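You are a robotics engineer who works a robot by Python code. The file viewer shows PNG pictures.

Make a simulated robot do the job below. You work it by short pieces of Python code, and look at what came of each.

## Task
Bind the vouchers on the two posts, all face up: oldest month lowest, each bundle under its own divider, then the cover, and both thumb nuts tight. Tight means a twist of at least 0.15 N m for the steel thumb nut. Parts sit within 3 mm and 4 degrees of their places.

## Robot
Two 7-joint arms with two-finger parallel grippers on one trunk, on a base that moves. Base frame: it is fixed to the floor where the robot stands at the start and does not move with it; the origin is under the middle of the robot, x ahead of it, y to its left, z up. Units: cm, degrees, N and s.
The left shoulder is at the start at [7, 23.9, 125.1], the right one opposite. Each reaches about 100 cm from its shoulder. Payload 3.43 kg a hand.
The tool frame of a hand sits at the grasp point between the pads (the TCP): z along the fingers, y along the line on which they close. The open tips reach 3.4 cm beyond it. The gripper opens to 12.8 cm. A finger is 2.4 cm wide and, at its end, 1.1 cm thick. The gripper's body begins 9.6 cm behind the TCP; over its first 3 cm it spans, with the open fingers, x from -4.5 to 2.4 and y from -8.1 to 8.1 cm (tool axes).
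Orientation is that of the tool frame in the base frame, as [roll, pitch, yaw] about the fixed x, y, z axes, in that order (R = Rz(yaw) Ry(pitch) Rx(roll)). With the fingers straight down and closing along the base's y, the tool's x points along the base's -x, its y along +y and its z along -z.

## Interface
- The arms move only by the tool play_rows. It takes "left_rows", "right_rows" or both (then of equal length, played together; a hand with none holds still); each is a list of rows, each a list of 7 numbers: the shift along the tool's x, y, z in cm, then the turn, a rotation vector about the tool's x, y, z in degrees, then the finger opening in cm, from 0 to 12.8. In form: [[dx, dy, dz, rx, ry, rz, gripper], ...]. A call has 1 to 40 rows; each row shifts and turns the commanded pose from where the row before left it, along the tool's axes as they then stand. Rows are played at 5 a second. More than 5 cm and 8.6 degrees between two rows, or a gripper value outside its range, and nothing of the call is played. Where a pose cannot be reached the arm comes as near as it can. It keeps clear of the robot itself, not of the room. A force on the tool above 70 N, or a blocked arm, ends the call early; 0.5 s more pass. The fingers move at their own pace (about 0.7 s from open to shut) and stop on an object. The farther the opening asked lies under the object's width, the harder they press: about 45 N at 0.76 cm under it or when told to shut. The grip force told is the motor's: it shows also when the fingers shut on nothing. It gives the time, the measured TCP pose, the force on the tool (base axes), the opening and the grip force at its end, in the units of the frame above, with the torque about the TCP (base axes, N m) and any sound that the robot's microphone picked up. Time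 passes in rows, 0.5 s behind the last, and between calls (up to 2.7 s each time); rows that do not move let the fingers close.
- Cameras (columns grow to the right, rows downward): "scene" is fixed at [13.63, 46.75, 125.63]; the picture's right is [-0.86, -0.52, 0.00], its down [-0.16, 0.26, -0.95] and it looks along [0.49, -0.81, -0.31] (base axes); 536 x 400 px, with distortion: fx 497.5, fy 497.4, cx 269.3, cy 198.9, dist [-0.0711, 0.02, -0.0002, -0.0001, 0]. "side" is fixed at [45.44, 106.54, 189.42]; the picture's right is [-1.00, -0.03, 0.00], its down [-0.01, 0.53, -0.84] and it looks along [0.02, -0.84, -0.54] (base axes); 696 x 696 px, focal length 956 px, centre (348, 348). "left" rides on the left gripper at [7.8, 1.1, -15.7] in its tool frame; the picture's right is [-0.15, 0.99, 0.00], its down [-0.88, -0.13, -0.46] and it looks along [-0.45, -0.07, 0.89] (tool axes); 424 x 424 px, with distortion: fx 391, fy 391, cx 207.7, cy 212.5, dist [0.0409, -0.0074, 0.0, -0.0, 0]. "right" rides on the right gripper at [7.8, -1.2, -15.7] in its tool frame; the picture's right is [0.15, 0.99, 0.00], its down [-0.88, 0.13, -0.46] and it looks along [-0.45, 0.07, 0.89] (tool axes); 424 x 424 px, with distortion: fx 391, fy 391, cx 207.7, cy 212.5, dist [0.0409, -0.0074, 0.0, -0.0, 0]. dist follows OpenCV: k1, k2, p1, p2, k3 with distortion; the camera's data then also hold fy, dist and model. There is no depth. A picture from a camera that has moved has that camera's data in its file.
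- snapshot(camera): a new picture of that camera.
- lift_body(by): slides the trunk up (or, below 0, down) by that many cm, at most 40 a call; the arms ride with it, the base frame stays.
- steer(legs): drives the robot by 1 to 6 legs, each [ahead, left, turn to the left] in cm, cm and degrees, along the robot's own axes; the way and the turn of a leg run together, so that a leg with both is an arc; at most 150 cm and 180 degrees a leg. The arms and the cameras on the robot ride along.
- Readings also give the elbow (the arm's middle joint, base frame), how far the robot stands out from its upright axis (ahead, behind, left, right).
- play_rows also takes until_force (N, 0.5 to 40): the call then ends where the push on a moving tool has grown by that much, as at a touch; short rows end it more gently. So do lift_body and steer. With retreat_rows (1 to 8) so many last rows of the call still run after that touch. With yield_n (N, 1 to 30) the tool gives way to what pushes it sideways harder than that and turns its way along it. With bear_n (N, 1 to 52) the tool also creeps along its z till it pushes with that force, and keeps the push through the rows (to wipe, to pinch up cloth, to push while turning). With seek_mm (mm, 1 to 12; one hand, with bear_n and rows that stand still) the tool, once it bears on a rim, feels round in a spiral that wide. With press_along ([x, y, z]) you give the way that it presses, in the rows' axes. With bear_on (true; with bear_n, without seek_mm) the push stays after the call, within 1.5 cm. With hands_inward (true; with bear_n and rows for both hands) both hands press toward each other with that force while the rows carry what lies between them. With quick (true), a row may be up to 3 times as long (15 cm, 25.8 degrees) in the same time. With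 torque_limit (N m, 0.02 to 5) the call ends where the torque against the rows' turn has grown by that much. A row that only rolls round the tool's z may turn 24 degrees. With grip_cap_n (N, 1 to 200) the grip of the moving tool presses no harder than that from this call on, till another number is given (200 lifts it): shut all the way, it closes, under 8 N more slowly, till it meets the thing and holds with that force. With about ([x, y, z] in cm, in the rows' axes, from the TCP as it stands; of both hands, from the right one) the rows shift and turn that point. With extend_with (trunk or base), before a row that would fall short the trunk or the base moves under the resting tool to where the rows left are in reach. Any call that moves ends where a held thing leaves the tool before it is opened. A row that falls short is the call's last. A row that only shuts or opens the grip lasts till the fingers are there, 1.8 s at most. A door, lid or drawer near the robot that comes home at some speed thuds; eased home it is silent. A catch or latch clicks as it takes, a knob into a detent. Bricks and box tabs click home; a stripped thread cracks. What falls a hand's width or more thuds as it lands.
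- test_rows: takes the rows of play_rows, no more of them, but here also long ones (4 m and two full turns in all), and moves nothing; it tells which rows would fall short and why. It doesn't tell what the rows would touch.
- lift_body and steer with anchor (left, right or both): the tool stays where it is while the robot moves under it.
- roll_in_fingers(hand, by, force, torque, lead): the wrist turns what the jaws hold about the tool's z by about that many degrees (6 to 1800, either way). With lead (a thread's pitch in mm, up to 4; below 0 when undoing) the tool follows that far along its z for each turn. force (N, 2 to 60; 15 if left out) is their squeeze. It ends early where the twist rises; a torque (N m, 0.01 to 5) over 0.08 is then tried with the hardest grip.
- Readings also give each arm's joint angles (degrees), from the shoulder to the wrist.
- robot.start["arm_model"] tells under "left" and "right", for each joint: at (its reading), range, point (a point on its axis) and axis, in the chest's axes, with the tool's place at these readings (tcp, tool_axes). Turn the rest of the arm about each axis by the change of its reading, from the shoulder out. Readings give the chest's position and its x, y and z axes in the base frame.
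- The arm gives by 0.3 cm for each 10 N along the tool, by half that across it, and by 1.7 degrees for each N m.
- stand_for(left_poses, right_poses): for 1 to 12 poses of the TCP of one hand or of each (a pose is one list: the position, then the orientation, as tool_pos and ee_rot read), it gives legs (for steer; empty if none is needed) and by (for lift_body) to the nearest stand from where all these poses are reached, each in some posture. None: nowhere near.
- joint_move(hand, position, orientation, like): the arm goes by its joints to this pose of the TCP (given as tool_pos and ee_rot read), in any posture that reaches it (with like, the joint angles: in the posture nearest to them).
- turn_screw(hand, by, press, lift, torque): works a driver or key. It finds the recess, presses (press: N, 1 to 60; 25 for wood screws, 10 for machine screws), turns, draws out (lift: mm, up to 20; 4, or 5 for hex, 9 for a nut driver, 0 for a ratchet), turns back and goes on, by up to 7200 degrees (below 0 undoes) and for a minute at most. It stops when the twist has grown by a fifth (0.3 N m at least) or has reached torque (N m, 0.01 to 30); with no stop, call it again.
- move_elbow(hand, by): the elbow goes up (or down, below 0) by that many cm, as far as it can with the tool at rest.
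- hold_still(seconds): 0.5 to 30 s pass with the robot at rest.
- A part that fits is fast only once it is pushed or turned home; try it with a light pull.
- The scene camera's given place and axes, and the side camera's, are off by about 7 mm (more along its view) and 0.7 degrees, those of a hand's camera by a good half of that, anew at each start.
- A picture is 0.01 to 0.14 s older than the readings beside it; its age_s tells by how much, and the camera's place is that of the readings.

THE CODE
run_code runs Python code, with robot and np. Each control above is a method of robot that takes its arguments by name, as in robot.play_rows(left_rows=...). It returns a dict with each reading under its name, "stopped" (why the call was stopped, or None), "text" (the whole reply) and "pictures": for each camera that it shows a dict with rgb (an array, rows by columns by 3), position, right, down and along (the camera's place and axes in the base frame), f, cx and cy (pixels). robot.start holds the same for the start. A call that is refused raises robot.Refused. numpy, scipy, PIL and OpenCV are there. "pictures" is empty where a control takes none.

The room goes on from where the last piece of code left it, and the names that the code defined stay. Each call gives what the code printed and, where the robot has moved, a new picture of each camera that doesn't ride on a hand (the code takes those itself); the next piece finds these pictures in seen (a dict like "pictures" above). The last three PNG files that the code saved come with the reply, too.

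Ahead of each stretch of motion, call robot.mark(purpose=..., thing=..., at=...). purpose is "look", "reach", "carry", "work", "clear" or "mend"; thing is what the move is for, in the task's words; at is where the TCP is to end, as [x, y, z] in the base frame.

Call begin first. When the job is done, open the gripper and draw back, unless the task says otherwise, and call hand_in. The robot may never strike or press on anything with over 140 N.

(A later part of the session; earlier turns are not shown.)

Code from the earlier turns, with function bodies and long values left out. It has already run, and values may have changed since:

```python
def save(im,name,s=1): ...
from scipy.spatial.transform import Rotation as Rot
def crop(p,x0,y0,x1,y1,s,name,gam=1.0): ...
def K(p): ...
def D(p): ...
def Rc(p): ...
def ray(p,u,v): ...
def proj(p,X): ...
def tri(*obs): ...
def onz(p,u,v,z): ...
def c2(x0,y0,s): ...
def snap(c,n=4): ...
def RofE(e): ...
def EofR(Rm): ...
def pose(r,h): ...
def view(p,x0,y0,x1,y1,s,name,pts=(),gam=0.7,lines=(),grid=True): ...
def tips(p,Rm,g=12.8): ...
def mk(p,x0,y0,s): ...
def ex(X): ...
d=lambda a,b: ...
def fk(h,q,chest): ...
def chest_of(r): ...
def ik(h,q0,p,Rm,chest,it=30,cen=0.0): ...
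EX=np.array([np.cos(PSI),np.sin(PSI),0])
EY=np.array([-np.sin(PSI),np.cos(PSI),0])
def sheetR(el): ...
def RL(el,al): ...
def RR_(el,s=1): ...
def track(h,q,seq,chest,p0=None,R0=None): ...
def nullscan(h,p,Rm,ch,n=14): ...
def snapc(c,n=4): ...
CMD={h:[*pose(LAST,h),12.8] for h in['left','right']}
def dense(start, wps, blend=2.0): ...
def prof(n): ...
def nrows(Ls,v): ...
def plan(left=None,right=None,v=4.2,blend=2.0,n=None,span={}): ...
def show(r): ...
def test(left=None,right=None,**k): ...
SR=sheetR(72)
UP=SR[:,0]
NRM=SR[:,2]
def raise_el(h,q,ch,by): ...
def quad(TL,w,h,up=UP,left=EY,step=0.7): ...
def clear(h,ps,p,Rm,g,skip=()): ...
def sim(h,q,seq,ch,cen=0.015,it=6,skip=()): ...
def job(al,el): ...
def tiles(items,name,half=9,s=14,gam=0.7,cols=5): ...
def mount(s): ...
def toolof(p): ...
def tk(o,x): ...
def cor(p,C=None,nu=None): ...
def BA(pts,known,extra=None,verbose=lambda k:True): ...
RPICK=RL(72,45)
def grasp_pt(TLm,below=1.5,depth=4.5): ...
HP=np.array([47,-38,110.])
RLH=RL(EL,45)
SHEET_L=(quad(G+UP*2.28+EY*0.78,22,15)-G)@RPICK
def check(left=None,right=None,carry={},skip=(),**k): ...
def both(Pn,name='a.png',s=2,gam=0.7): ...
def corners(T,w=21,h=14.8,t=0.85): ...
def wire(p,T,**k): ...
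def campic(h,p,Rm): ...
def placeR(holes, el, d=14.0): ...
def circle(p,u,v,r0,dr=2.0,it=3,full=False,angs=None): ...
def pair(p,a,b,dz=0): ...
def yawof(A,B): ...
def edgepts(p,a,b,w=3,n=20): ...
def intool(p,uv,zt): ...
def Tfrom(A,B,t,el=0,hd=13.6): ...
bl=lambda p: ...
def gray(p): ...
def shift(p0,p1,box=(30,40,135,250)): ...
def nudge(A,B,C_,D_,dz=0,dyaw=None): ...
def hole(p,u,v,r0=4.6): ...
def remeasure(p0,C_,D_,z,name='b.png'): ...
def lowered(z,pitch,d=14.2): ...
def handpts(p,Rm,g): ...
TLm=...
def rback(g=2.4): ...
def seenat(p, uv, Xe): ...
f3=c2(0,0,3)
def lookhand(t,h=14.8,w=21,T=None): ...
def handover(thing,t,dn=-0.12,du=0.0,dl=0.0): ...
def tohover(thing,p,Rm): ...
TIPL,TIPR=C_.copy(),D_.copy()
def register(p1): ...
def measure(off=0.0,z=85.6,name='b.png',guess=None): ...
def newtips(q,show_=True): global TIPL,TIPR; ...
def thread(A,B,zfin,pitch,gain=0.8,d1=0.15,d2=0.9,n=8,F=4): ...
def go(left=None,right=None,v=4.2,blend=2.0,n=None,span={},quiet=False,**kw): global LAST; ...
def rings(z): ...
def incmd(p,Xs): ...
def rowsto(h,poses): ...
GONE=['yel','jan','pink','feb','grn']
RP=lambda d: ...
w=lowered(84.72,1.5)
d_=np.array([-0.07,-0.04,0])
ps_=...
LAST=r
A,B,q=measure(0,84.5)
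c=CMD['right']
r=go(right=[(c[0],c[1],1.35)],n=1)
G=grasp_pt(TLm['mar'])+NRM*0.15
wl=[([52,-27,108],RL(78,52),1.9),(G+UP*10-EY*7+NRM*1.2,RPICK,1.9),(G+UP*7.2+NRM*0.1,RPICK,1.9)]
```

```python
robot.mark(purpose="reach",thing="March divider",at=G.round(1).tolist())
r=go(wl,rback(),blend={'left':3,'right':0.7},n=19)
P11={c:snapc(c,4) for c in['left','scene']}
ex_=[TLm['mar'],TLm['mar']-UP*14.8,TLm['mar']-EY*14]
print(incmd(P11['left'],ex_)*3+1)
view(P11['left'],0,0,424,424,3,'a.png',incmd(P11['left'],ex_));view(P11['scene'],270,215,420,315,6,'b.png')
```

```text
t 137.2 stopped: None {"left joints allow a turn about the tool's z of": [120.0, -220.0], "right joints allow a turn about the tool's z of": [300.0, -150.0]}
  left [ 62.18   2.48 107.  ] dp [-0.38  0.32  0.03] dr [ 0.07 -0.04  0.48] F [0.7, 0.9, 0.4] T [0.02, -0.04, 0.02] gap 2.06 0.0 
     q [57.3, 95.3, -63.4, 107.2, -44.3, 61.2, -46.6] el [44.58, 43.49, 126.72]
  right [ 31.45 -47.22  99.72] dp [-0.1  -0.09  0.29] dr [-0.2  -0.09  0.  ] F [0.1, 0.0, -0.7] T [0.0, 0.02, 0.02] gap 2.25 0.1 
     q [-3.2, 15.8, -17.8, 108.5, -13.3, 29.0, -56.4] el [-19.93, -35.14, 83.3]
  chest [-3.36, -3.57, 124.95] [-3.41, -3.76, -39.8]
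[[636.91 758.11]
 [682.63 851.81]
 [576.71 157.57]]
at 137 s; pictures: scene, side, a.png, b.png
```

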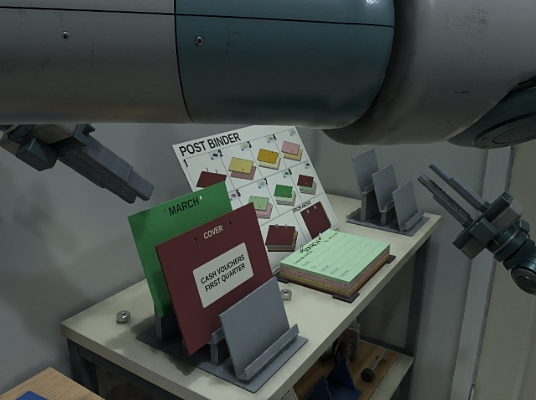

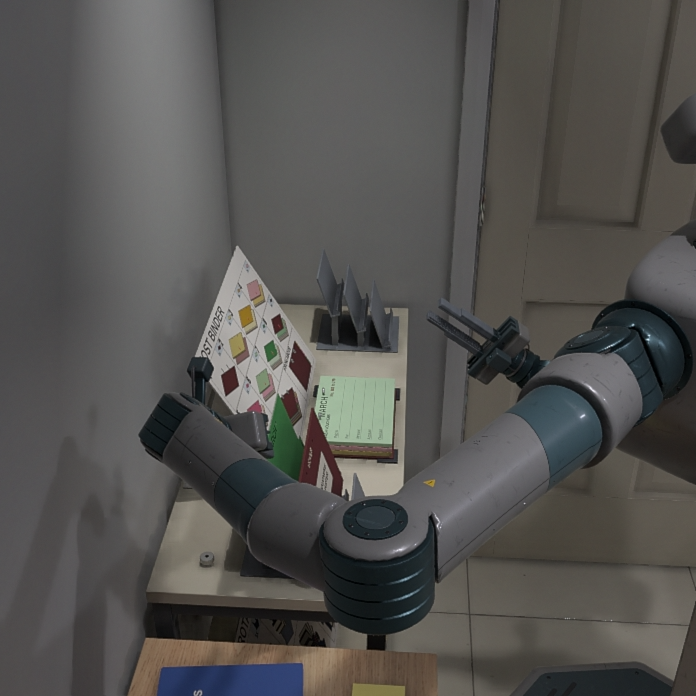

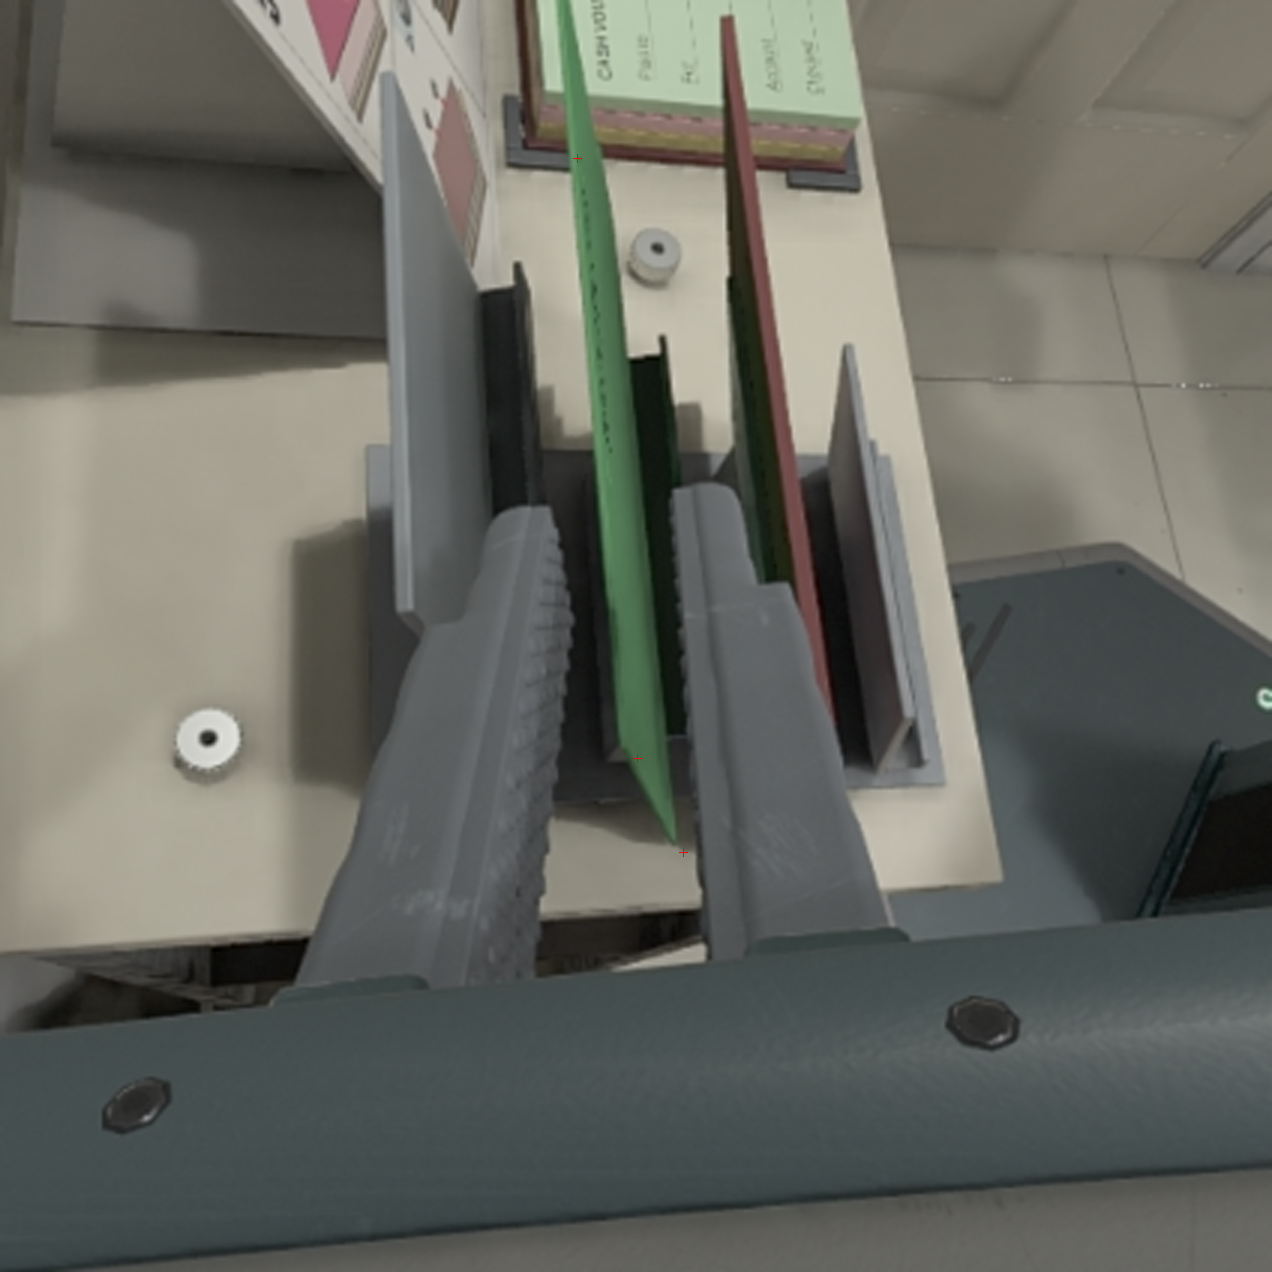

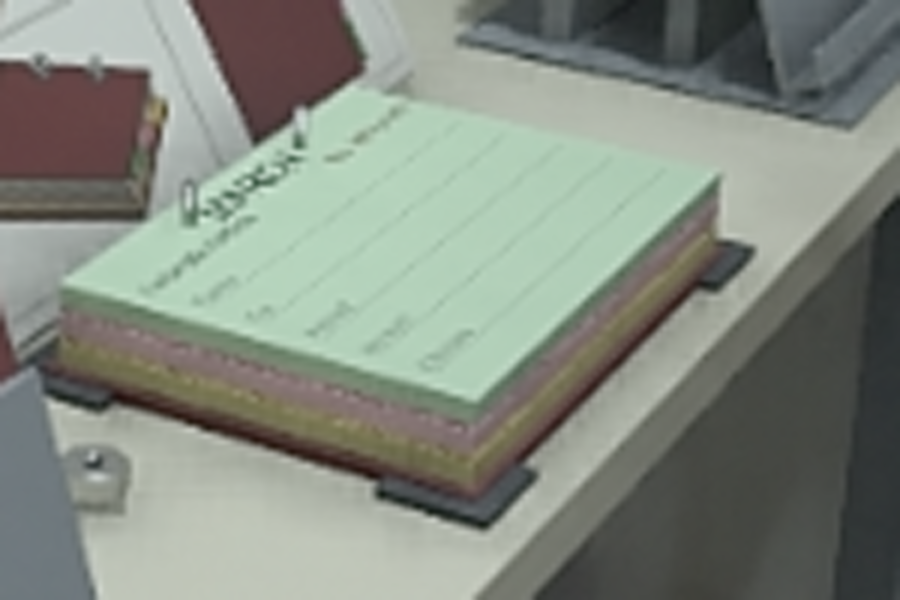

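```python
CMD['left'][0]=CMD['left'][0]+[-0.25,0.3,0];CMD['left'][1]=Rot.from_rotvec(np.radians([0,0,0.25])).as_matrix()@CMD['left'][1]
dv=seenat(P11['left'],f3(621,741),TLm['mar'])-TLm['mar'];print(dv@SR,(seenat(P11['left'],f3(676,842),ex_[1])-ex_[1])@SR)
G=grasp_pt(TLm['mar']+dv)+NRM*0.08
r=go(left=[(G,RPICK,1.9)],v=2.6,quiet=True)
r=go(left=[(G,RPICK,0)],n=1)
GONE=['yel','jan','pink','feb','grn','mar']
wl=[(G+UP*2.5+NRM*0.5,RPICK,0),(G+UP*7-EY*1+NRM*1.2,RPICK,0),(G+UP*14-EY*7+NRM*1.8,RL(71,45),0),([54,-25,113.5],RL(45,45),0),(HP,RLH,0)]
check(wl,[tuple(CMD['right'])],carry={'left':SHEET_L},skip=GONE+['rack2'],blend=1.5,v=3.4)
```

```text
[ 0.08 -0.05 -0.01] [ 0.08 -0.04  0.09]
t 139.3 stopped: None {'left_mean force': [-0.91, -0.04, 0.56], 'right_mean force': [0.09, 0.2, 0.08], "left joints allow a turn about the tool's z of": [120.0, -230.0]}
  left [ 60.37   2.26 100.06] dp [-0.17  0.07 -0.08] dr [-0.08  0.15 -0.02] F [-2.5, 1.4, 0.8] T [-0.06, 0.04, -0.05] gap 0.05 45.3 
     q [52.1, 94.5, -69.3, 108.8, -43.5, 52.5, -54.0] el [44.8, 43.02, 126.14]
  right [ 31.43 -47.21  99.71] dp [-0.12 -0.08  0.28] dr [-0.2  -0.09  0.  ] F [0.6, 0.6, -0.1] T [0.0, 0.03, -0.01] gap 2.25 0.0 
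     q [-3.2, 15.8, -17.8, 108.5, -13.3, 29.0, -56.4] el [-19.93, -35.14, 83.3]
  chest [-3.4, -3.56, 124.96] [-3.41, -3.75, -39.8]
left 19 rows q [ 67.  42. -64.  99. -58.  54.  11.] err 0.000 j6 52 69 elbow [ 58.  11. 113.] [((2.6, 5), 'cov/sheet'), ((3.0, 1), 'cov/finger'), ((3.1, 3), 'rack1/sheet'), ((3.2, 0), 'rack3/finger'), ((4.3, 0), 'rack3/sheet')]
right 19 rows q [ -3.  16. -18. 107. -13.  30. -56.] err 0.000 j6 29 29 elbow [-20. -35.  84.] [((14.5, 19), 'stack/body'), ((15.0, 0), 'stack/finger'), ((20.6, 19), 'stack/arm'), ((23.0, 0), 'rkgrn/finger'), ((24.7, 19), 'rkgrn/body')]
between hands [35.4 35.3 35.  34.2 32.9 31.5 30.  26.9 23.4 20.  16.7 13.7 11.2  9.3
  7.7  6.1  4.6  3.7  3.4  3.3]
every row is in reach
at 139 s; pictures: scene, side
```

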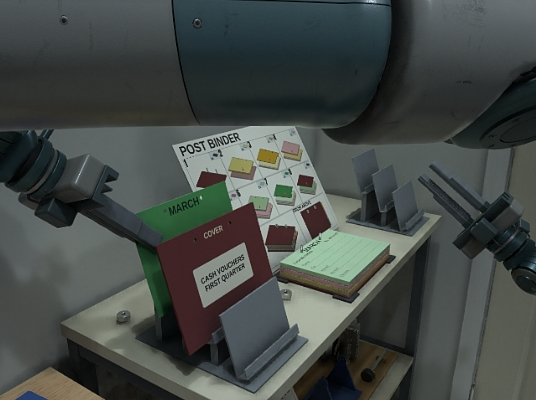

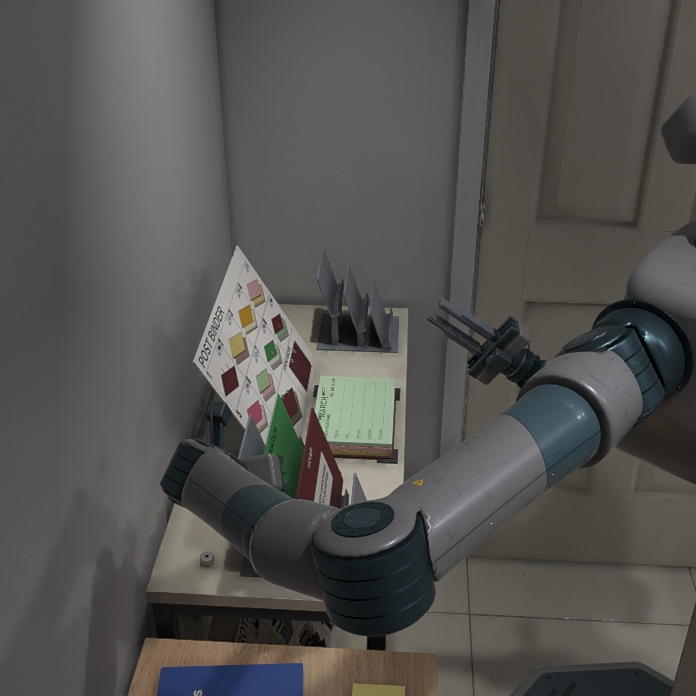

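```python
robot.mark(purpose="carry",thing="March divider",at=HP.tolist())
r=go(wl,blend=1.5,v=3.4)
Pn=lookhand(0.08)
```

```text
t 143.5 stopped: None {"left joints allow a turn about the tool's z of": [190.0, -230.0]}
  left [ 46.93 -38.15 110.11] dp [-0.07 -0.15  0.11] dr [ 0.08 -0.23  0.08] F [0.0, -0.3, 0.0] T [0.04, -0.04, 0.0] gap 0.05 45.3 
     q [68.9, 43.8, -66.7, 100.0, -55.8, 52.2, 10.4] el [58.72, 11.41, 114.51]
  right [ 31.41 -47.25  99.7 ] dp [-0.14 -0.12  0.27] dr [-0.2  -0.09  0.  ] F [0.0, -0.7, 0.5] T [-0.01, -0.01, 0.0] gap 2.25 0.0 
     q [-3.4, 15.7, -17.8, 108.7, -13.5, 29.0, -56.4] el [-19.85, -35.11, 83.43]
  chest [-3.36, -3.89, 124.93] [-3.41, -3.76, -39.8]
at 143 s; pictures: scene, side, a.png
```

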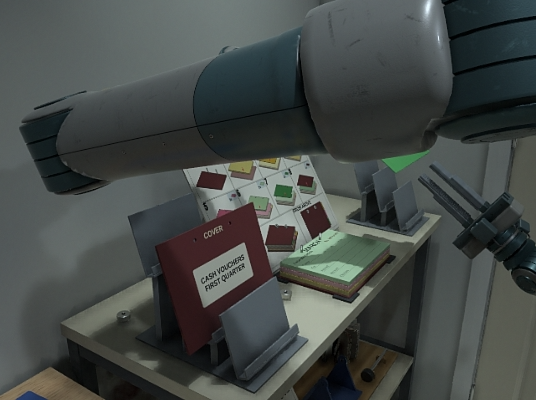

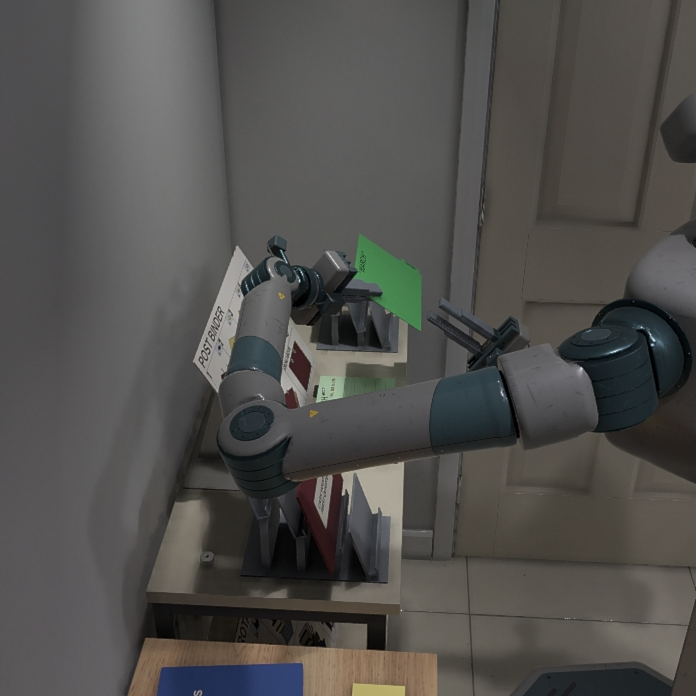

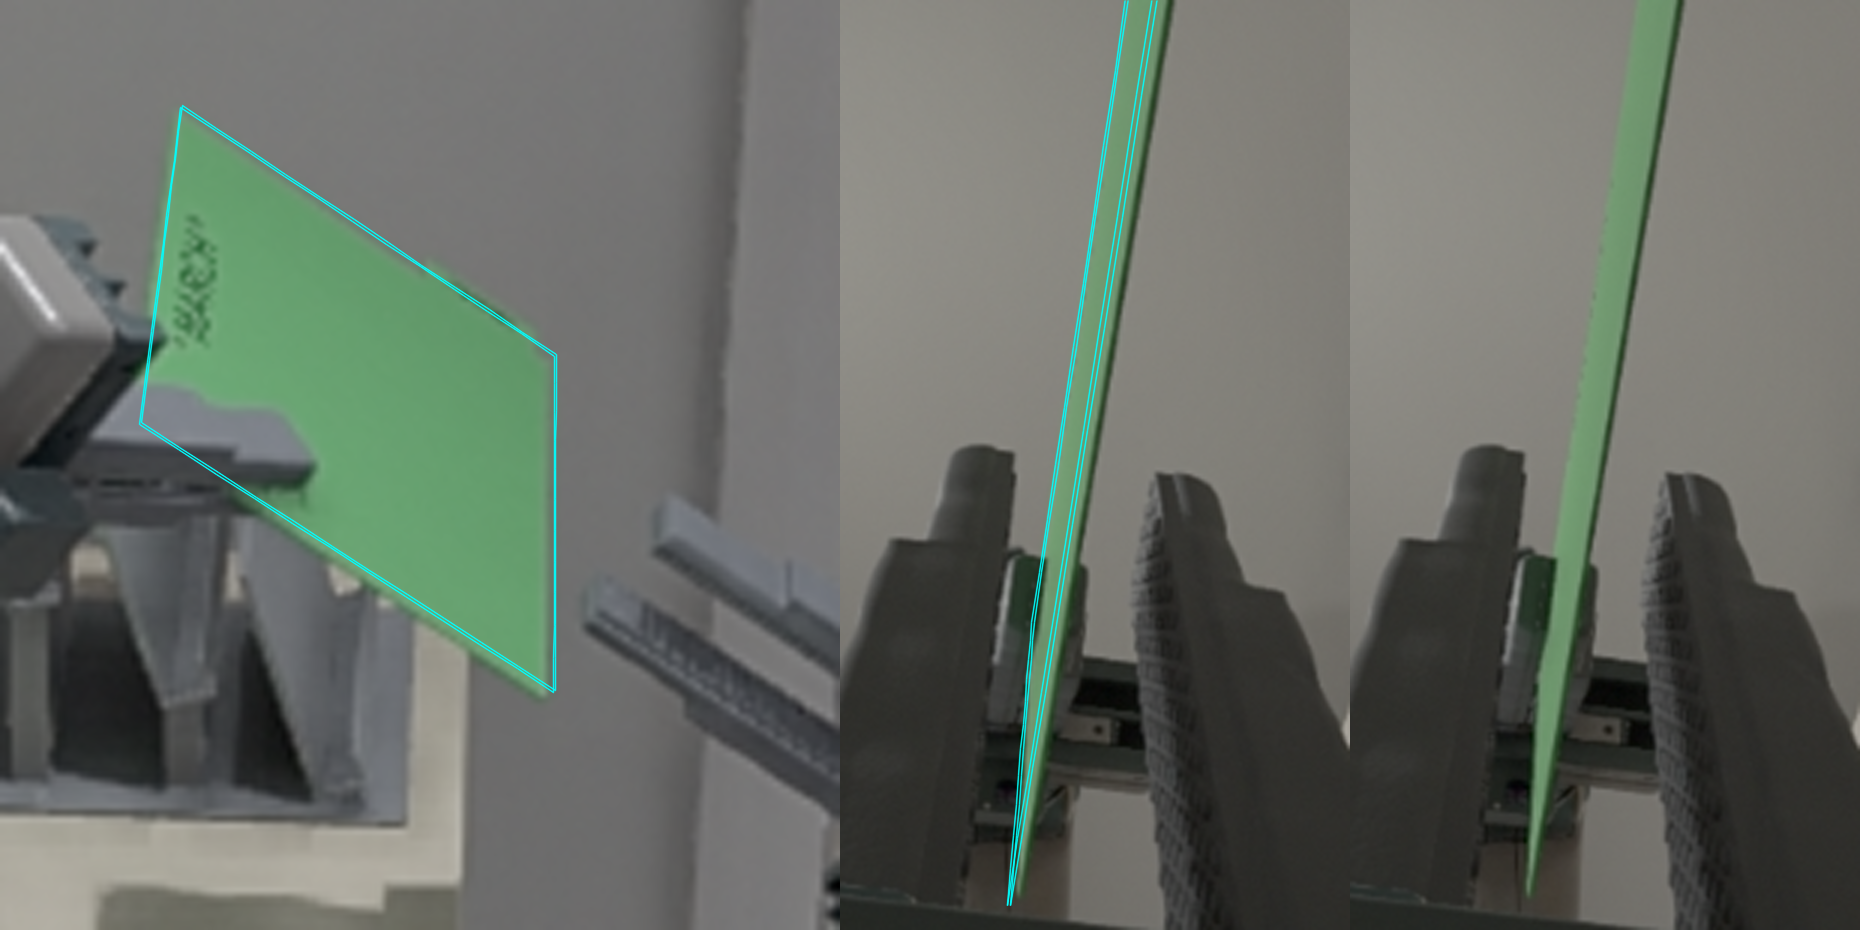

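```python
handover("March divider",0.06,dn=-0.33,du=0.05,dl=0.0)
r=tohover("March divider",np.array([40.7,-40.5,87.3])-EX*1.7,RP(6.5))
A,B,q=measure(1.7,85.5);newtips(q,False)
```

```text
t 145.4 stopped: None {'left_mean force': [0.24, -0.27, -0.63], 'right_mean force': [-0.25, -0.27, 0.37], "right joints allow a turn about the tool's z of": [300.0, -140.0]}
  left [ 46.9  -38.11 110.07] dp [-0.1  -0.11  0.07] dr [ 0.14 -0.31  0.02] F [0.6, 0.8, -0.4] T [0.09, -0.13, -0.03] gap 0.05 44.9 
     q [69.0, 43.9, -66.8, 100.2, -56.0, 52.1, 10.6] el [58.72, 11.41, 114.51]
  right [ 36.4  -47.29 102.64] dp [0.12 0.03 0.29] dr [ 0.18 -0.41 -0.  ] F [0.1, 0.3, 0.6] T [0.04, -0.01, -0.01] gap 0.03 42.3 
     q [3.1, 13.1, -20.4, 107.4, -14.5, 23.6, -55.6] el [-15.02, -36.38, 83.1]
  chest [-3.33, -3.88, 124.93] [-3.41, -3.76, -39.8]
t 146.0 stopped: None {'left_mean force': [0.17, 0.18, -0.15], 'right_mean force': [-0.33, -0.25, 0.65], "left joints allow a turn about the tool's z of": [190.0, -230.0]}
  left [ 46.91 -38.21 109.88] dp [-0.09 -0.21 -0.12] dr [-0.    0.05  0.06] F [0.3, -0.4, 0.0] T [-0.02, 0.01, 0.0] gap 2.44 0.0 
     q [68.6, 43.9, -66.5, 100.1, -55.6, 52.0, 10.3] el [58.54, 11.73, 114.1]
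  right [ 36.41 -47.28 102.58] dp [0.13 0.04 0.23] dr [ 0.08 -0.4  -0.  ] F [-0.3, 0.7, 0.1] T [0.02, 0.04, 0.0] gap 0.03 42.8 
     q [3.1, 13.1, -20.4, 107.4, -14.6, 23.6, -55.6] el [-15.13, -36.53, 83.3]
  chest [-3.32, -3.87, 124.93] [-3.41, -3.76, -39.8]
t 150.6 stopped: None {"left joints allow a turn about the tool's z of": [180.0, -160.0], "right joints allow a turn about the tool's z of": [170.0, -210.0]}
  left [ 53.31 -32.49  93.16] dp [ 0.01 -0.29 -0.04] dr [-0.02  0.12  0.28] F [-0.4, -0.1, 0.6] T [-0.01, 0.01, 0.03] gap 2.44 0.1 
     q [73.6, 45.7, -84.6, 108.2, -103.2, 59.0, 11.4] el [59.08, 12.45, 116.06]
  right [ 39.05 -40.49  87.52] dp [ 0.05 -0.06  0.22] dr [-0.12 -0.3  -0.15] F [-0.1, -0.2, 0.1] T [0.0, 0.03, -0.03] gap 0.03 42.7 
     q [8.2, 25.3, -44.1, 115.4, -11.0, -22.2, -55.3] el [-17.96, -44.12, 86.32]
  chest [-3.34, -3.88, 124.9] [-3.41, -3.76, -39.8]
register 15 [ 0.05 -0.07  0.07 -0.03 -0.2   0.04] res 0.06
[[197.96, 146.21, 4.51, 0.05], [183.73, 24.04, 4.48, 0.11]]
hole - tip  L [-2.02 -0.22  0.92]  R [-2.01 -0.23  0.92] yaw 0.12
tips [ 55.13 -36.75  84.84] [ 54.8  -44.72  84.84] moved [-0.   -0.01  0.  ] [0.01 0.   0.  ] spacing 7.98
at 151 s; pictures: scene, side, b.png
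```

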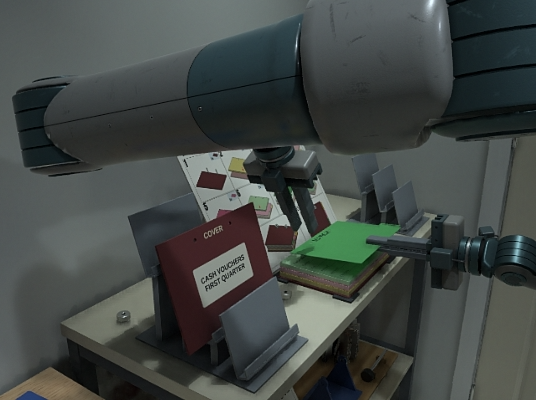

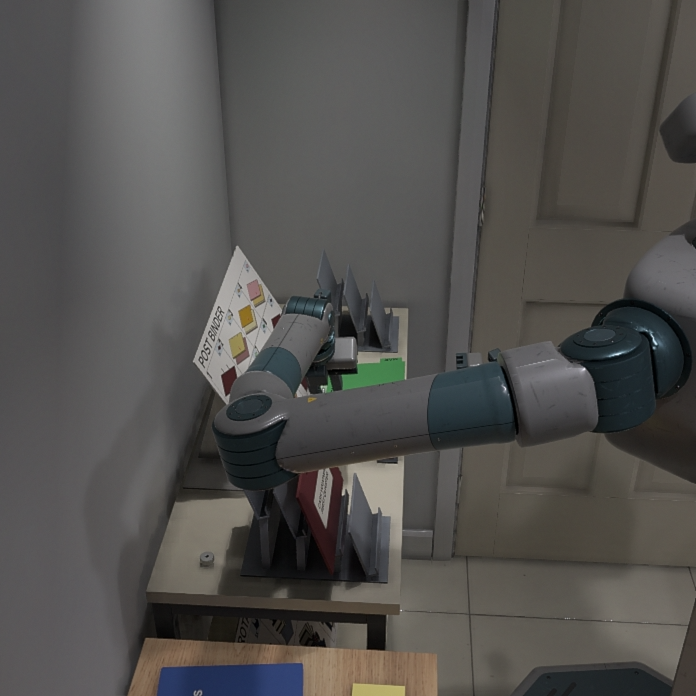

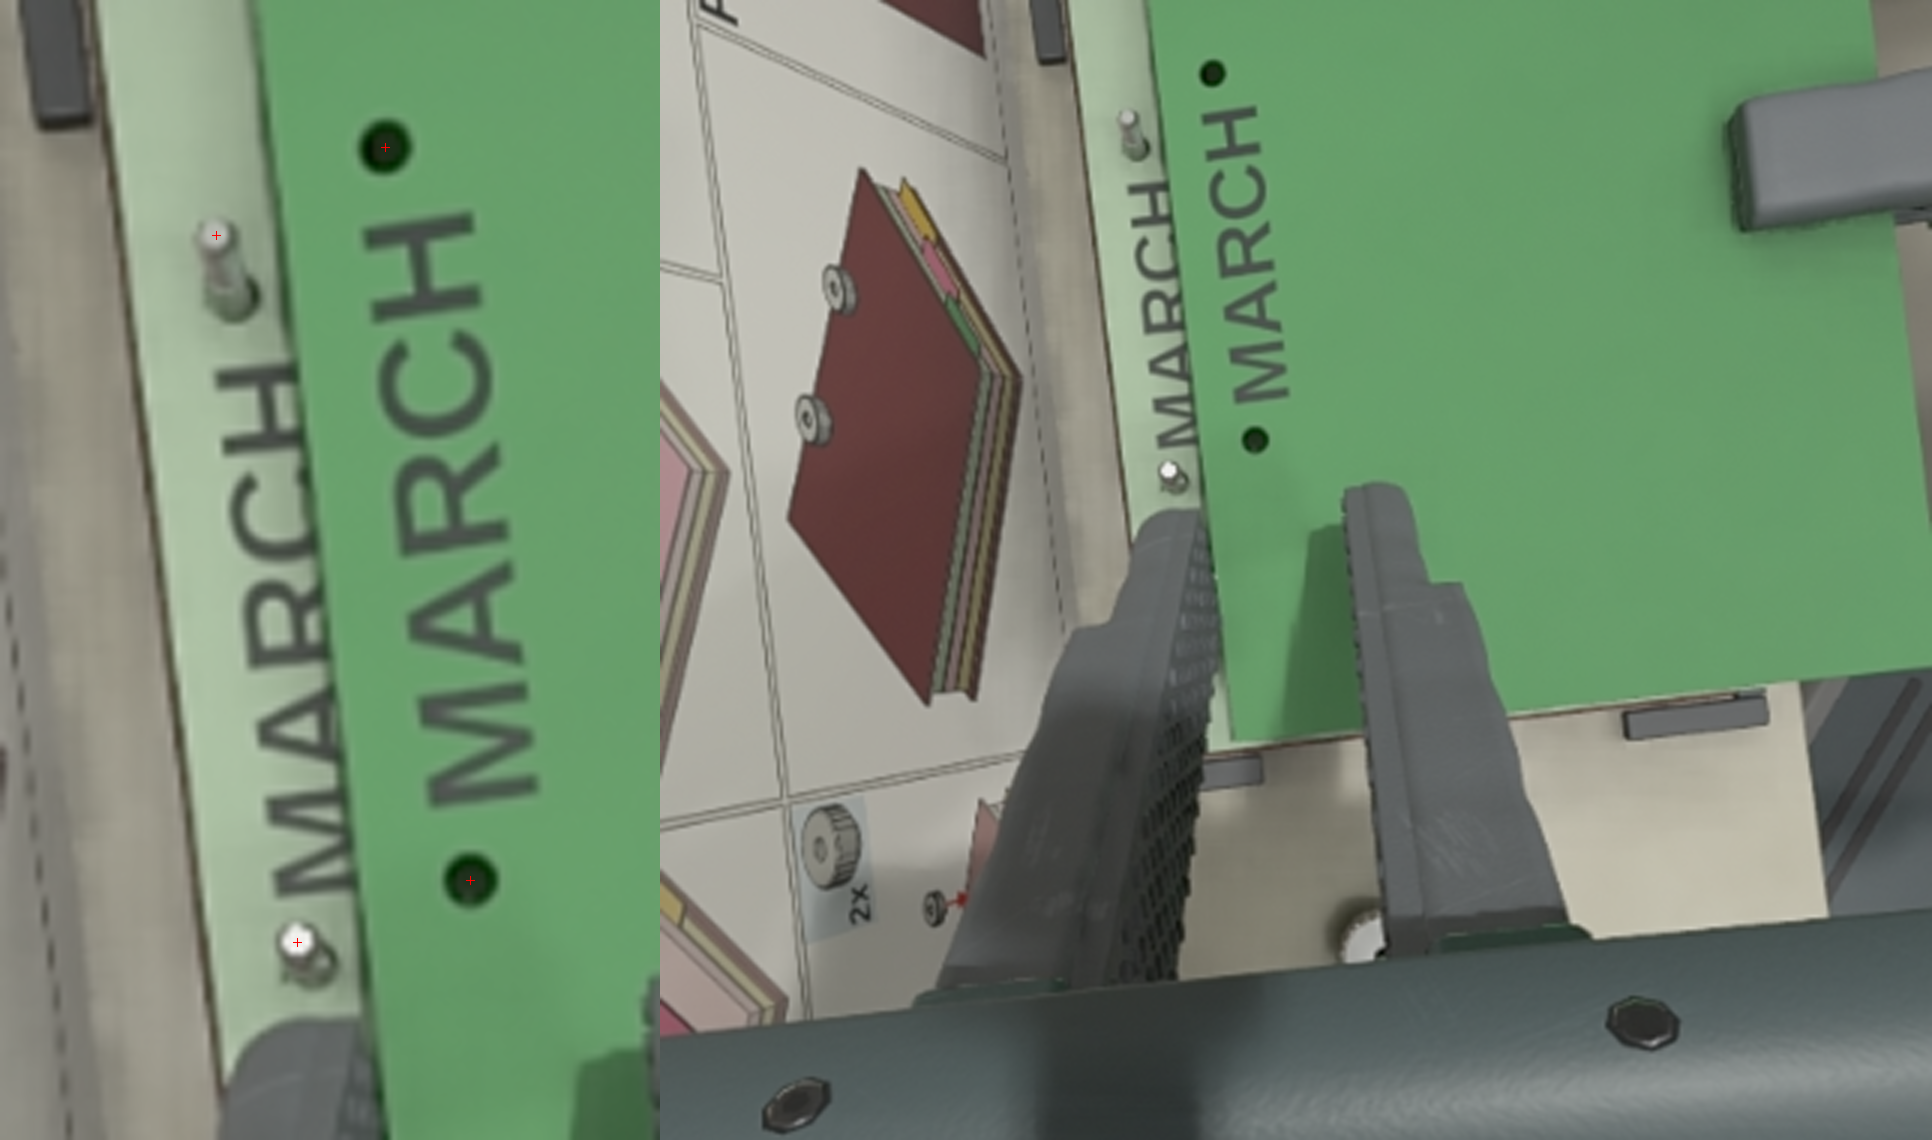

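```python
robot.mark(purpose="carry",thing="March divider",at=[41.0,-40.2,85.4])
w=nudge(A,B,TIPL,TIPR,-0.5,dyaw=0);w=(w[0]+[0.02,0,0],w[1],0)
r=go(right=[w],n=4)
A,B,q=measure(0,85.3)
```

```text
t 151.8 stopped: None {"right joints allow a turn about the tool's z of": [160.0, -210.0]}
  left [ 53.3  -32.49  93.16] dp [ 0.   -0.29 -0.04] dr [-0.02  0.12  0.18] F [-0.1, -0.6, 1.0] T [-0.01, -0.03, -0.02] gap 2.44 0.1 
     q [73.7, 45.7, -84.6, 108.3, -103.3, 59.0, 11.4] el [59.08, 12.45, 116.06]
  right [ 41.1  -40.14  87.1 ] dp [0.06 0.07 0.3 ] dr [-0.12 -0.3  -0.15] F [0.4, -1.1, 0.1] T [0.04, 0.03, 0.02] gap 0.03 42.3 
     q [9.9, 23.2, -44.8, 112.4, -11.3, -21.7, -55.5] el [-15.99, -43.83, 85.55]
  chest [-3.33, -3.88, 124.9] [-3.41, -3.76, -39.8]
register 14 [ 0.11 -0.09  0.04  0.05  0.03  0.07] res 0.04
[[168.24, 155.85, 2.71, 0.12], [154.35, 35.36, 4.48, 0.11]]
hole - tip  L [-0.05  0.05  0.5 ]  R [-0.06  0.03  0.5 ] yaw -0.09
at 152 s; pictures: scene, side, b.png
```

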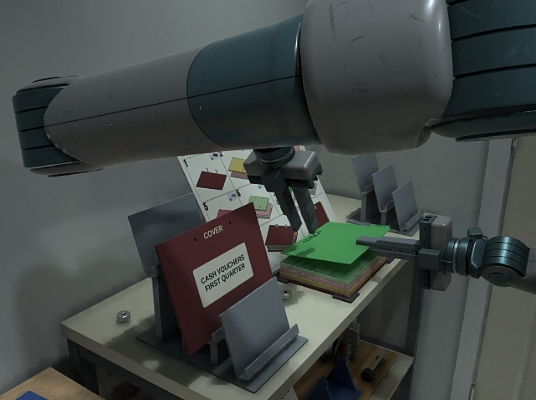

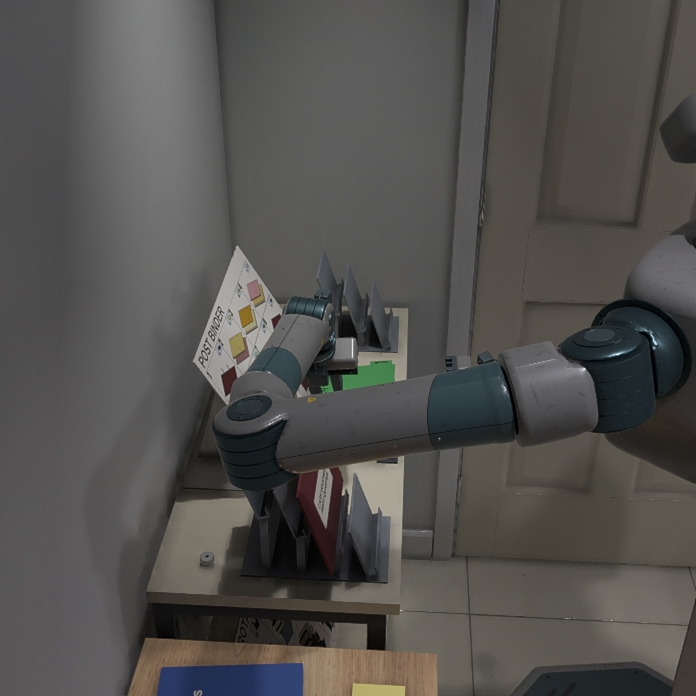

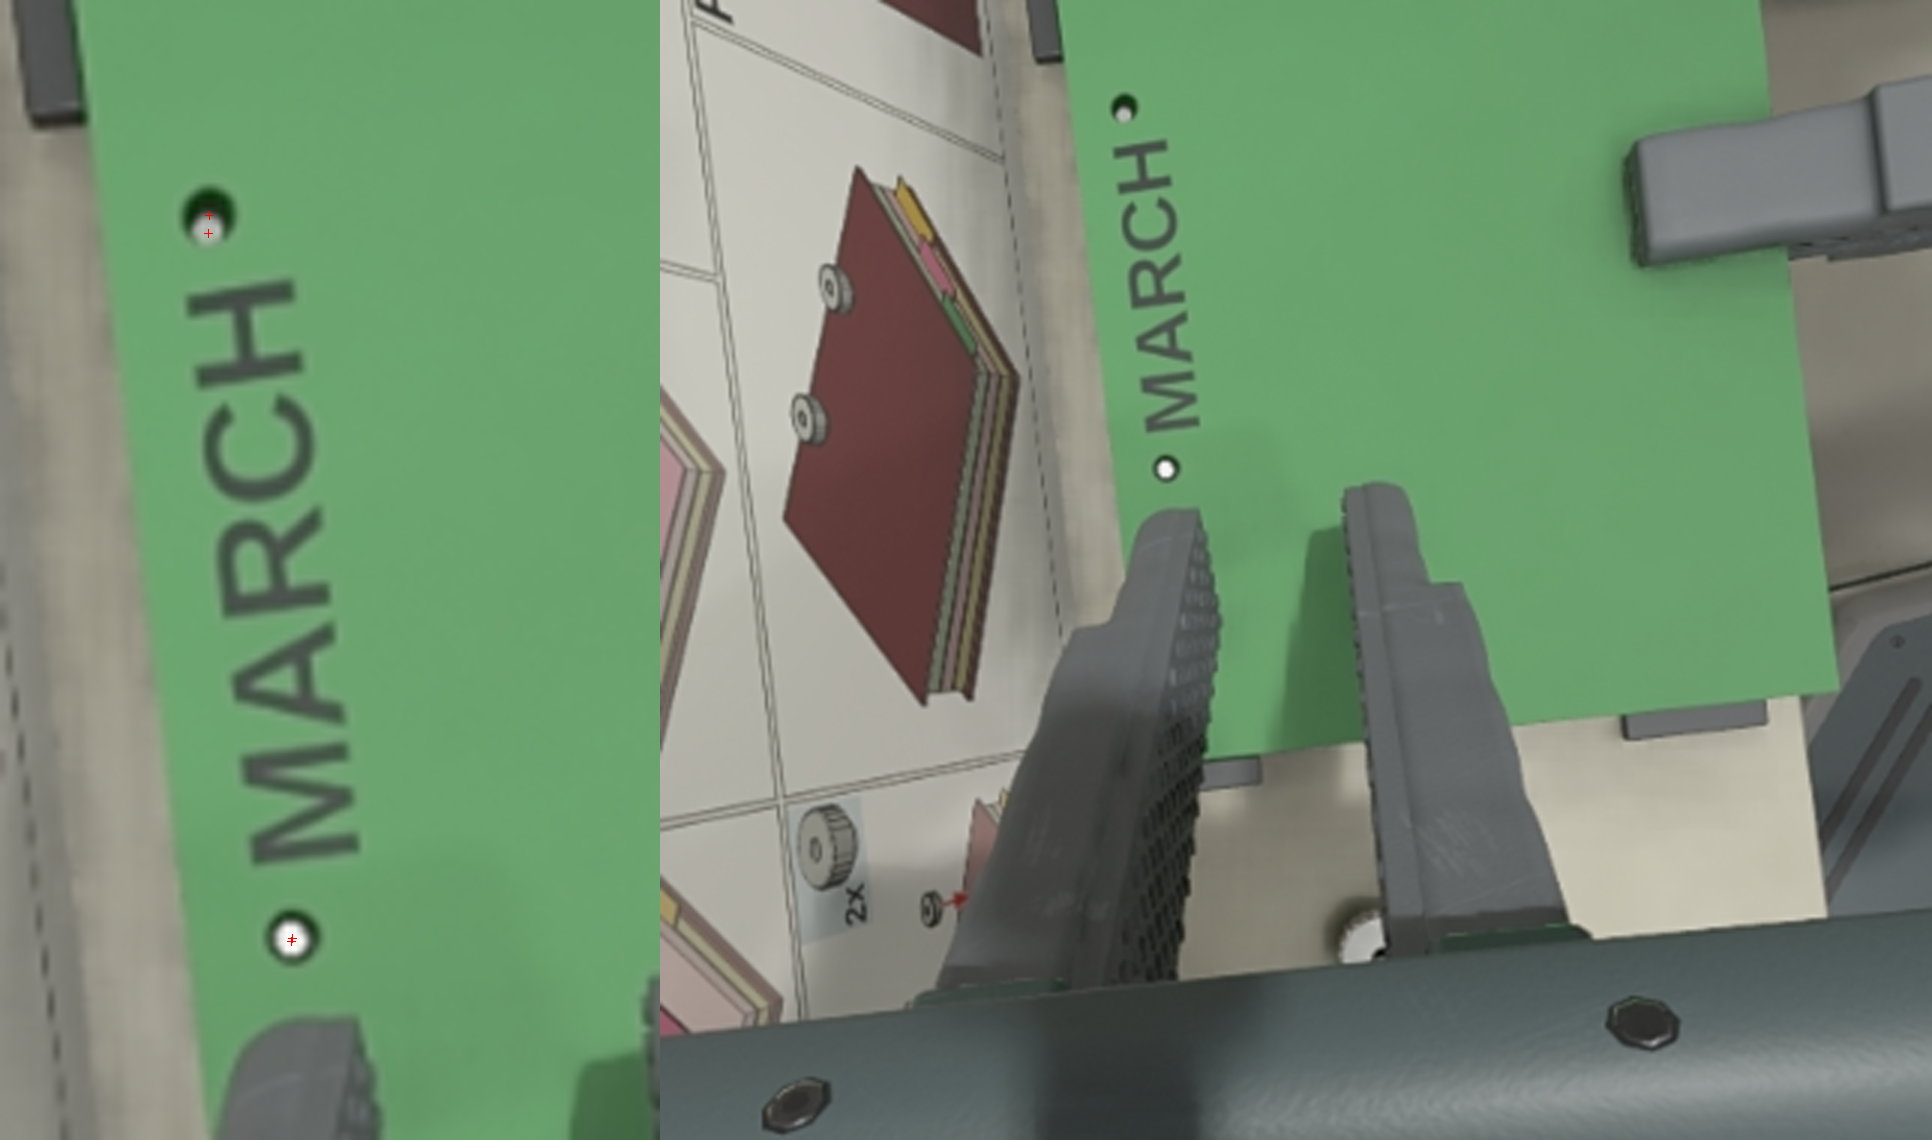

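```python
def jiggle_down(d_,dzs,pitches,jig,F=4.5):
    global LAST
    c=CMD['right'];ps_=[]
    for dz,a,j in zip(dzs,pitches,jig):
        w=lowered(c[0][2]-dz,a);ps_.append((w[0]+d_+np.array([*j,0]),w[1],0))
    r=robot.play_rows(right_rows=rowsto('right',ps_),until_force=F);LAST=r
    if not r['stopped']: CMD['right']=list(ps_[-1])
    else:
        import re;k=int(re.search(r'row (\d+)',r['stopped']).group(1));CMD['right']=list(ps_[max(k-2,0)])
    show(r);return r
r=jiggle_down(np.array([0.035,0,0]),[0.15,0.55,0.95,1.25,1.42,1.5,1.5,1.5],[0,0,0,0,0,0.15,0.6,1.3],[(0,0),(0,0),(0,0),(-0.03,0),(-0.08,0),(0.09,0),(0.02,0),(0,0)])
q=rings(83.5);both({'left':q,'right':snapc('right',2)},'b.png',gam=0.55)
```

```text
t 153.9 stopped: None {"right joints allow a turn about the tool's z of": [160.0, -210.0]}
  left [ 53.31 -32.49  93.12] dp [ 0.01 -0.29 -0.08] dr [-0.02  0.12  0.28] F [-0.2, -0.3, -0.3] T [0.01, -0.01, 0.0] gap 2.44 0.0 
     q [73.6, 45.7, -84.6, 108.2, -103.2, 59.0, 11.4] el [59.08, 12.45, 116.06]
  right [ 41.17 -40.29  85.42] dp [ 0.05 -0.08  0.12] dr [-0.13 -0.7   0.05] F [-0.9, 0.2, 1.0] T [0.05, -0.11, 0.02] gap 0.03 42.8 
     q [9.7, 23.0, -45.0, 110.5, -11.6, -20.6, -55.4] el [-15.71, -43.71, 85.47]
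  chest [-3.34, -3.87, 124.9] [-3.41, -3.75, -39.8]
register 14 [ 0.09 -0.07  0.05  0.03  0.02  0.06] res 0.03
at 154 s; pictures: scene, side, a.png, b.png
```

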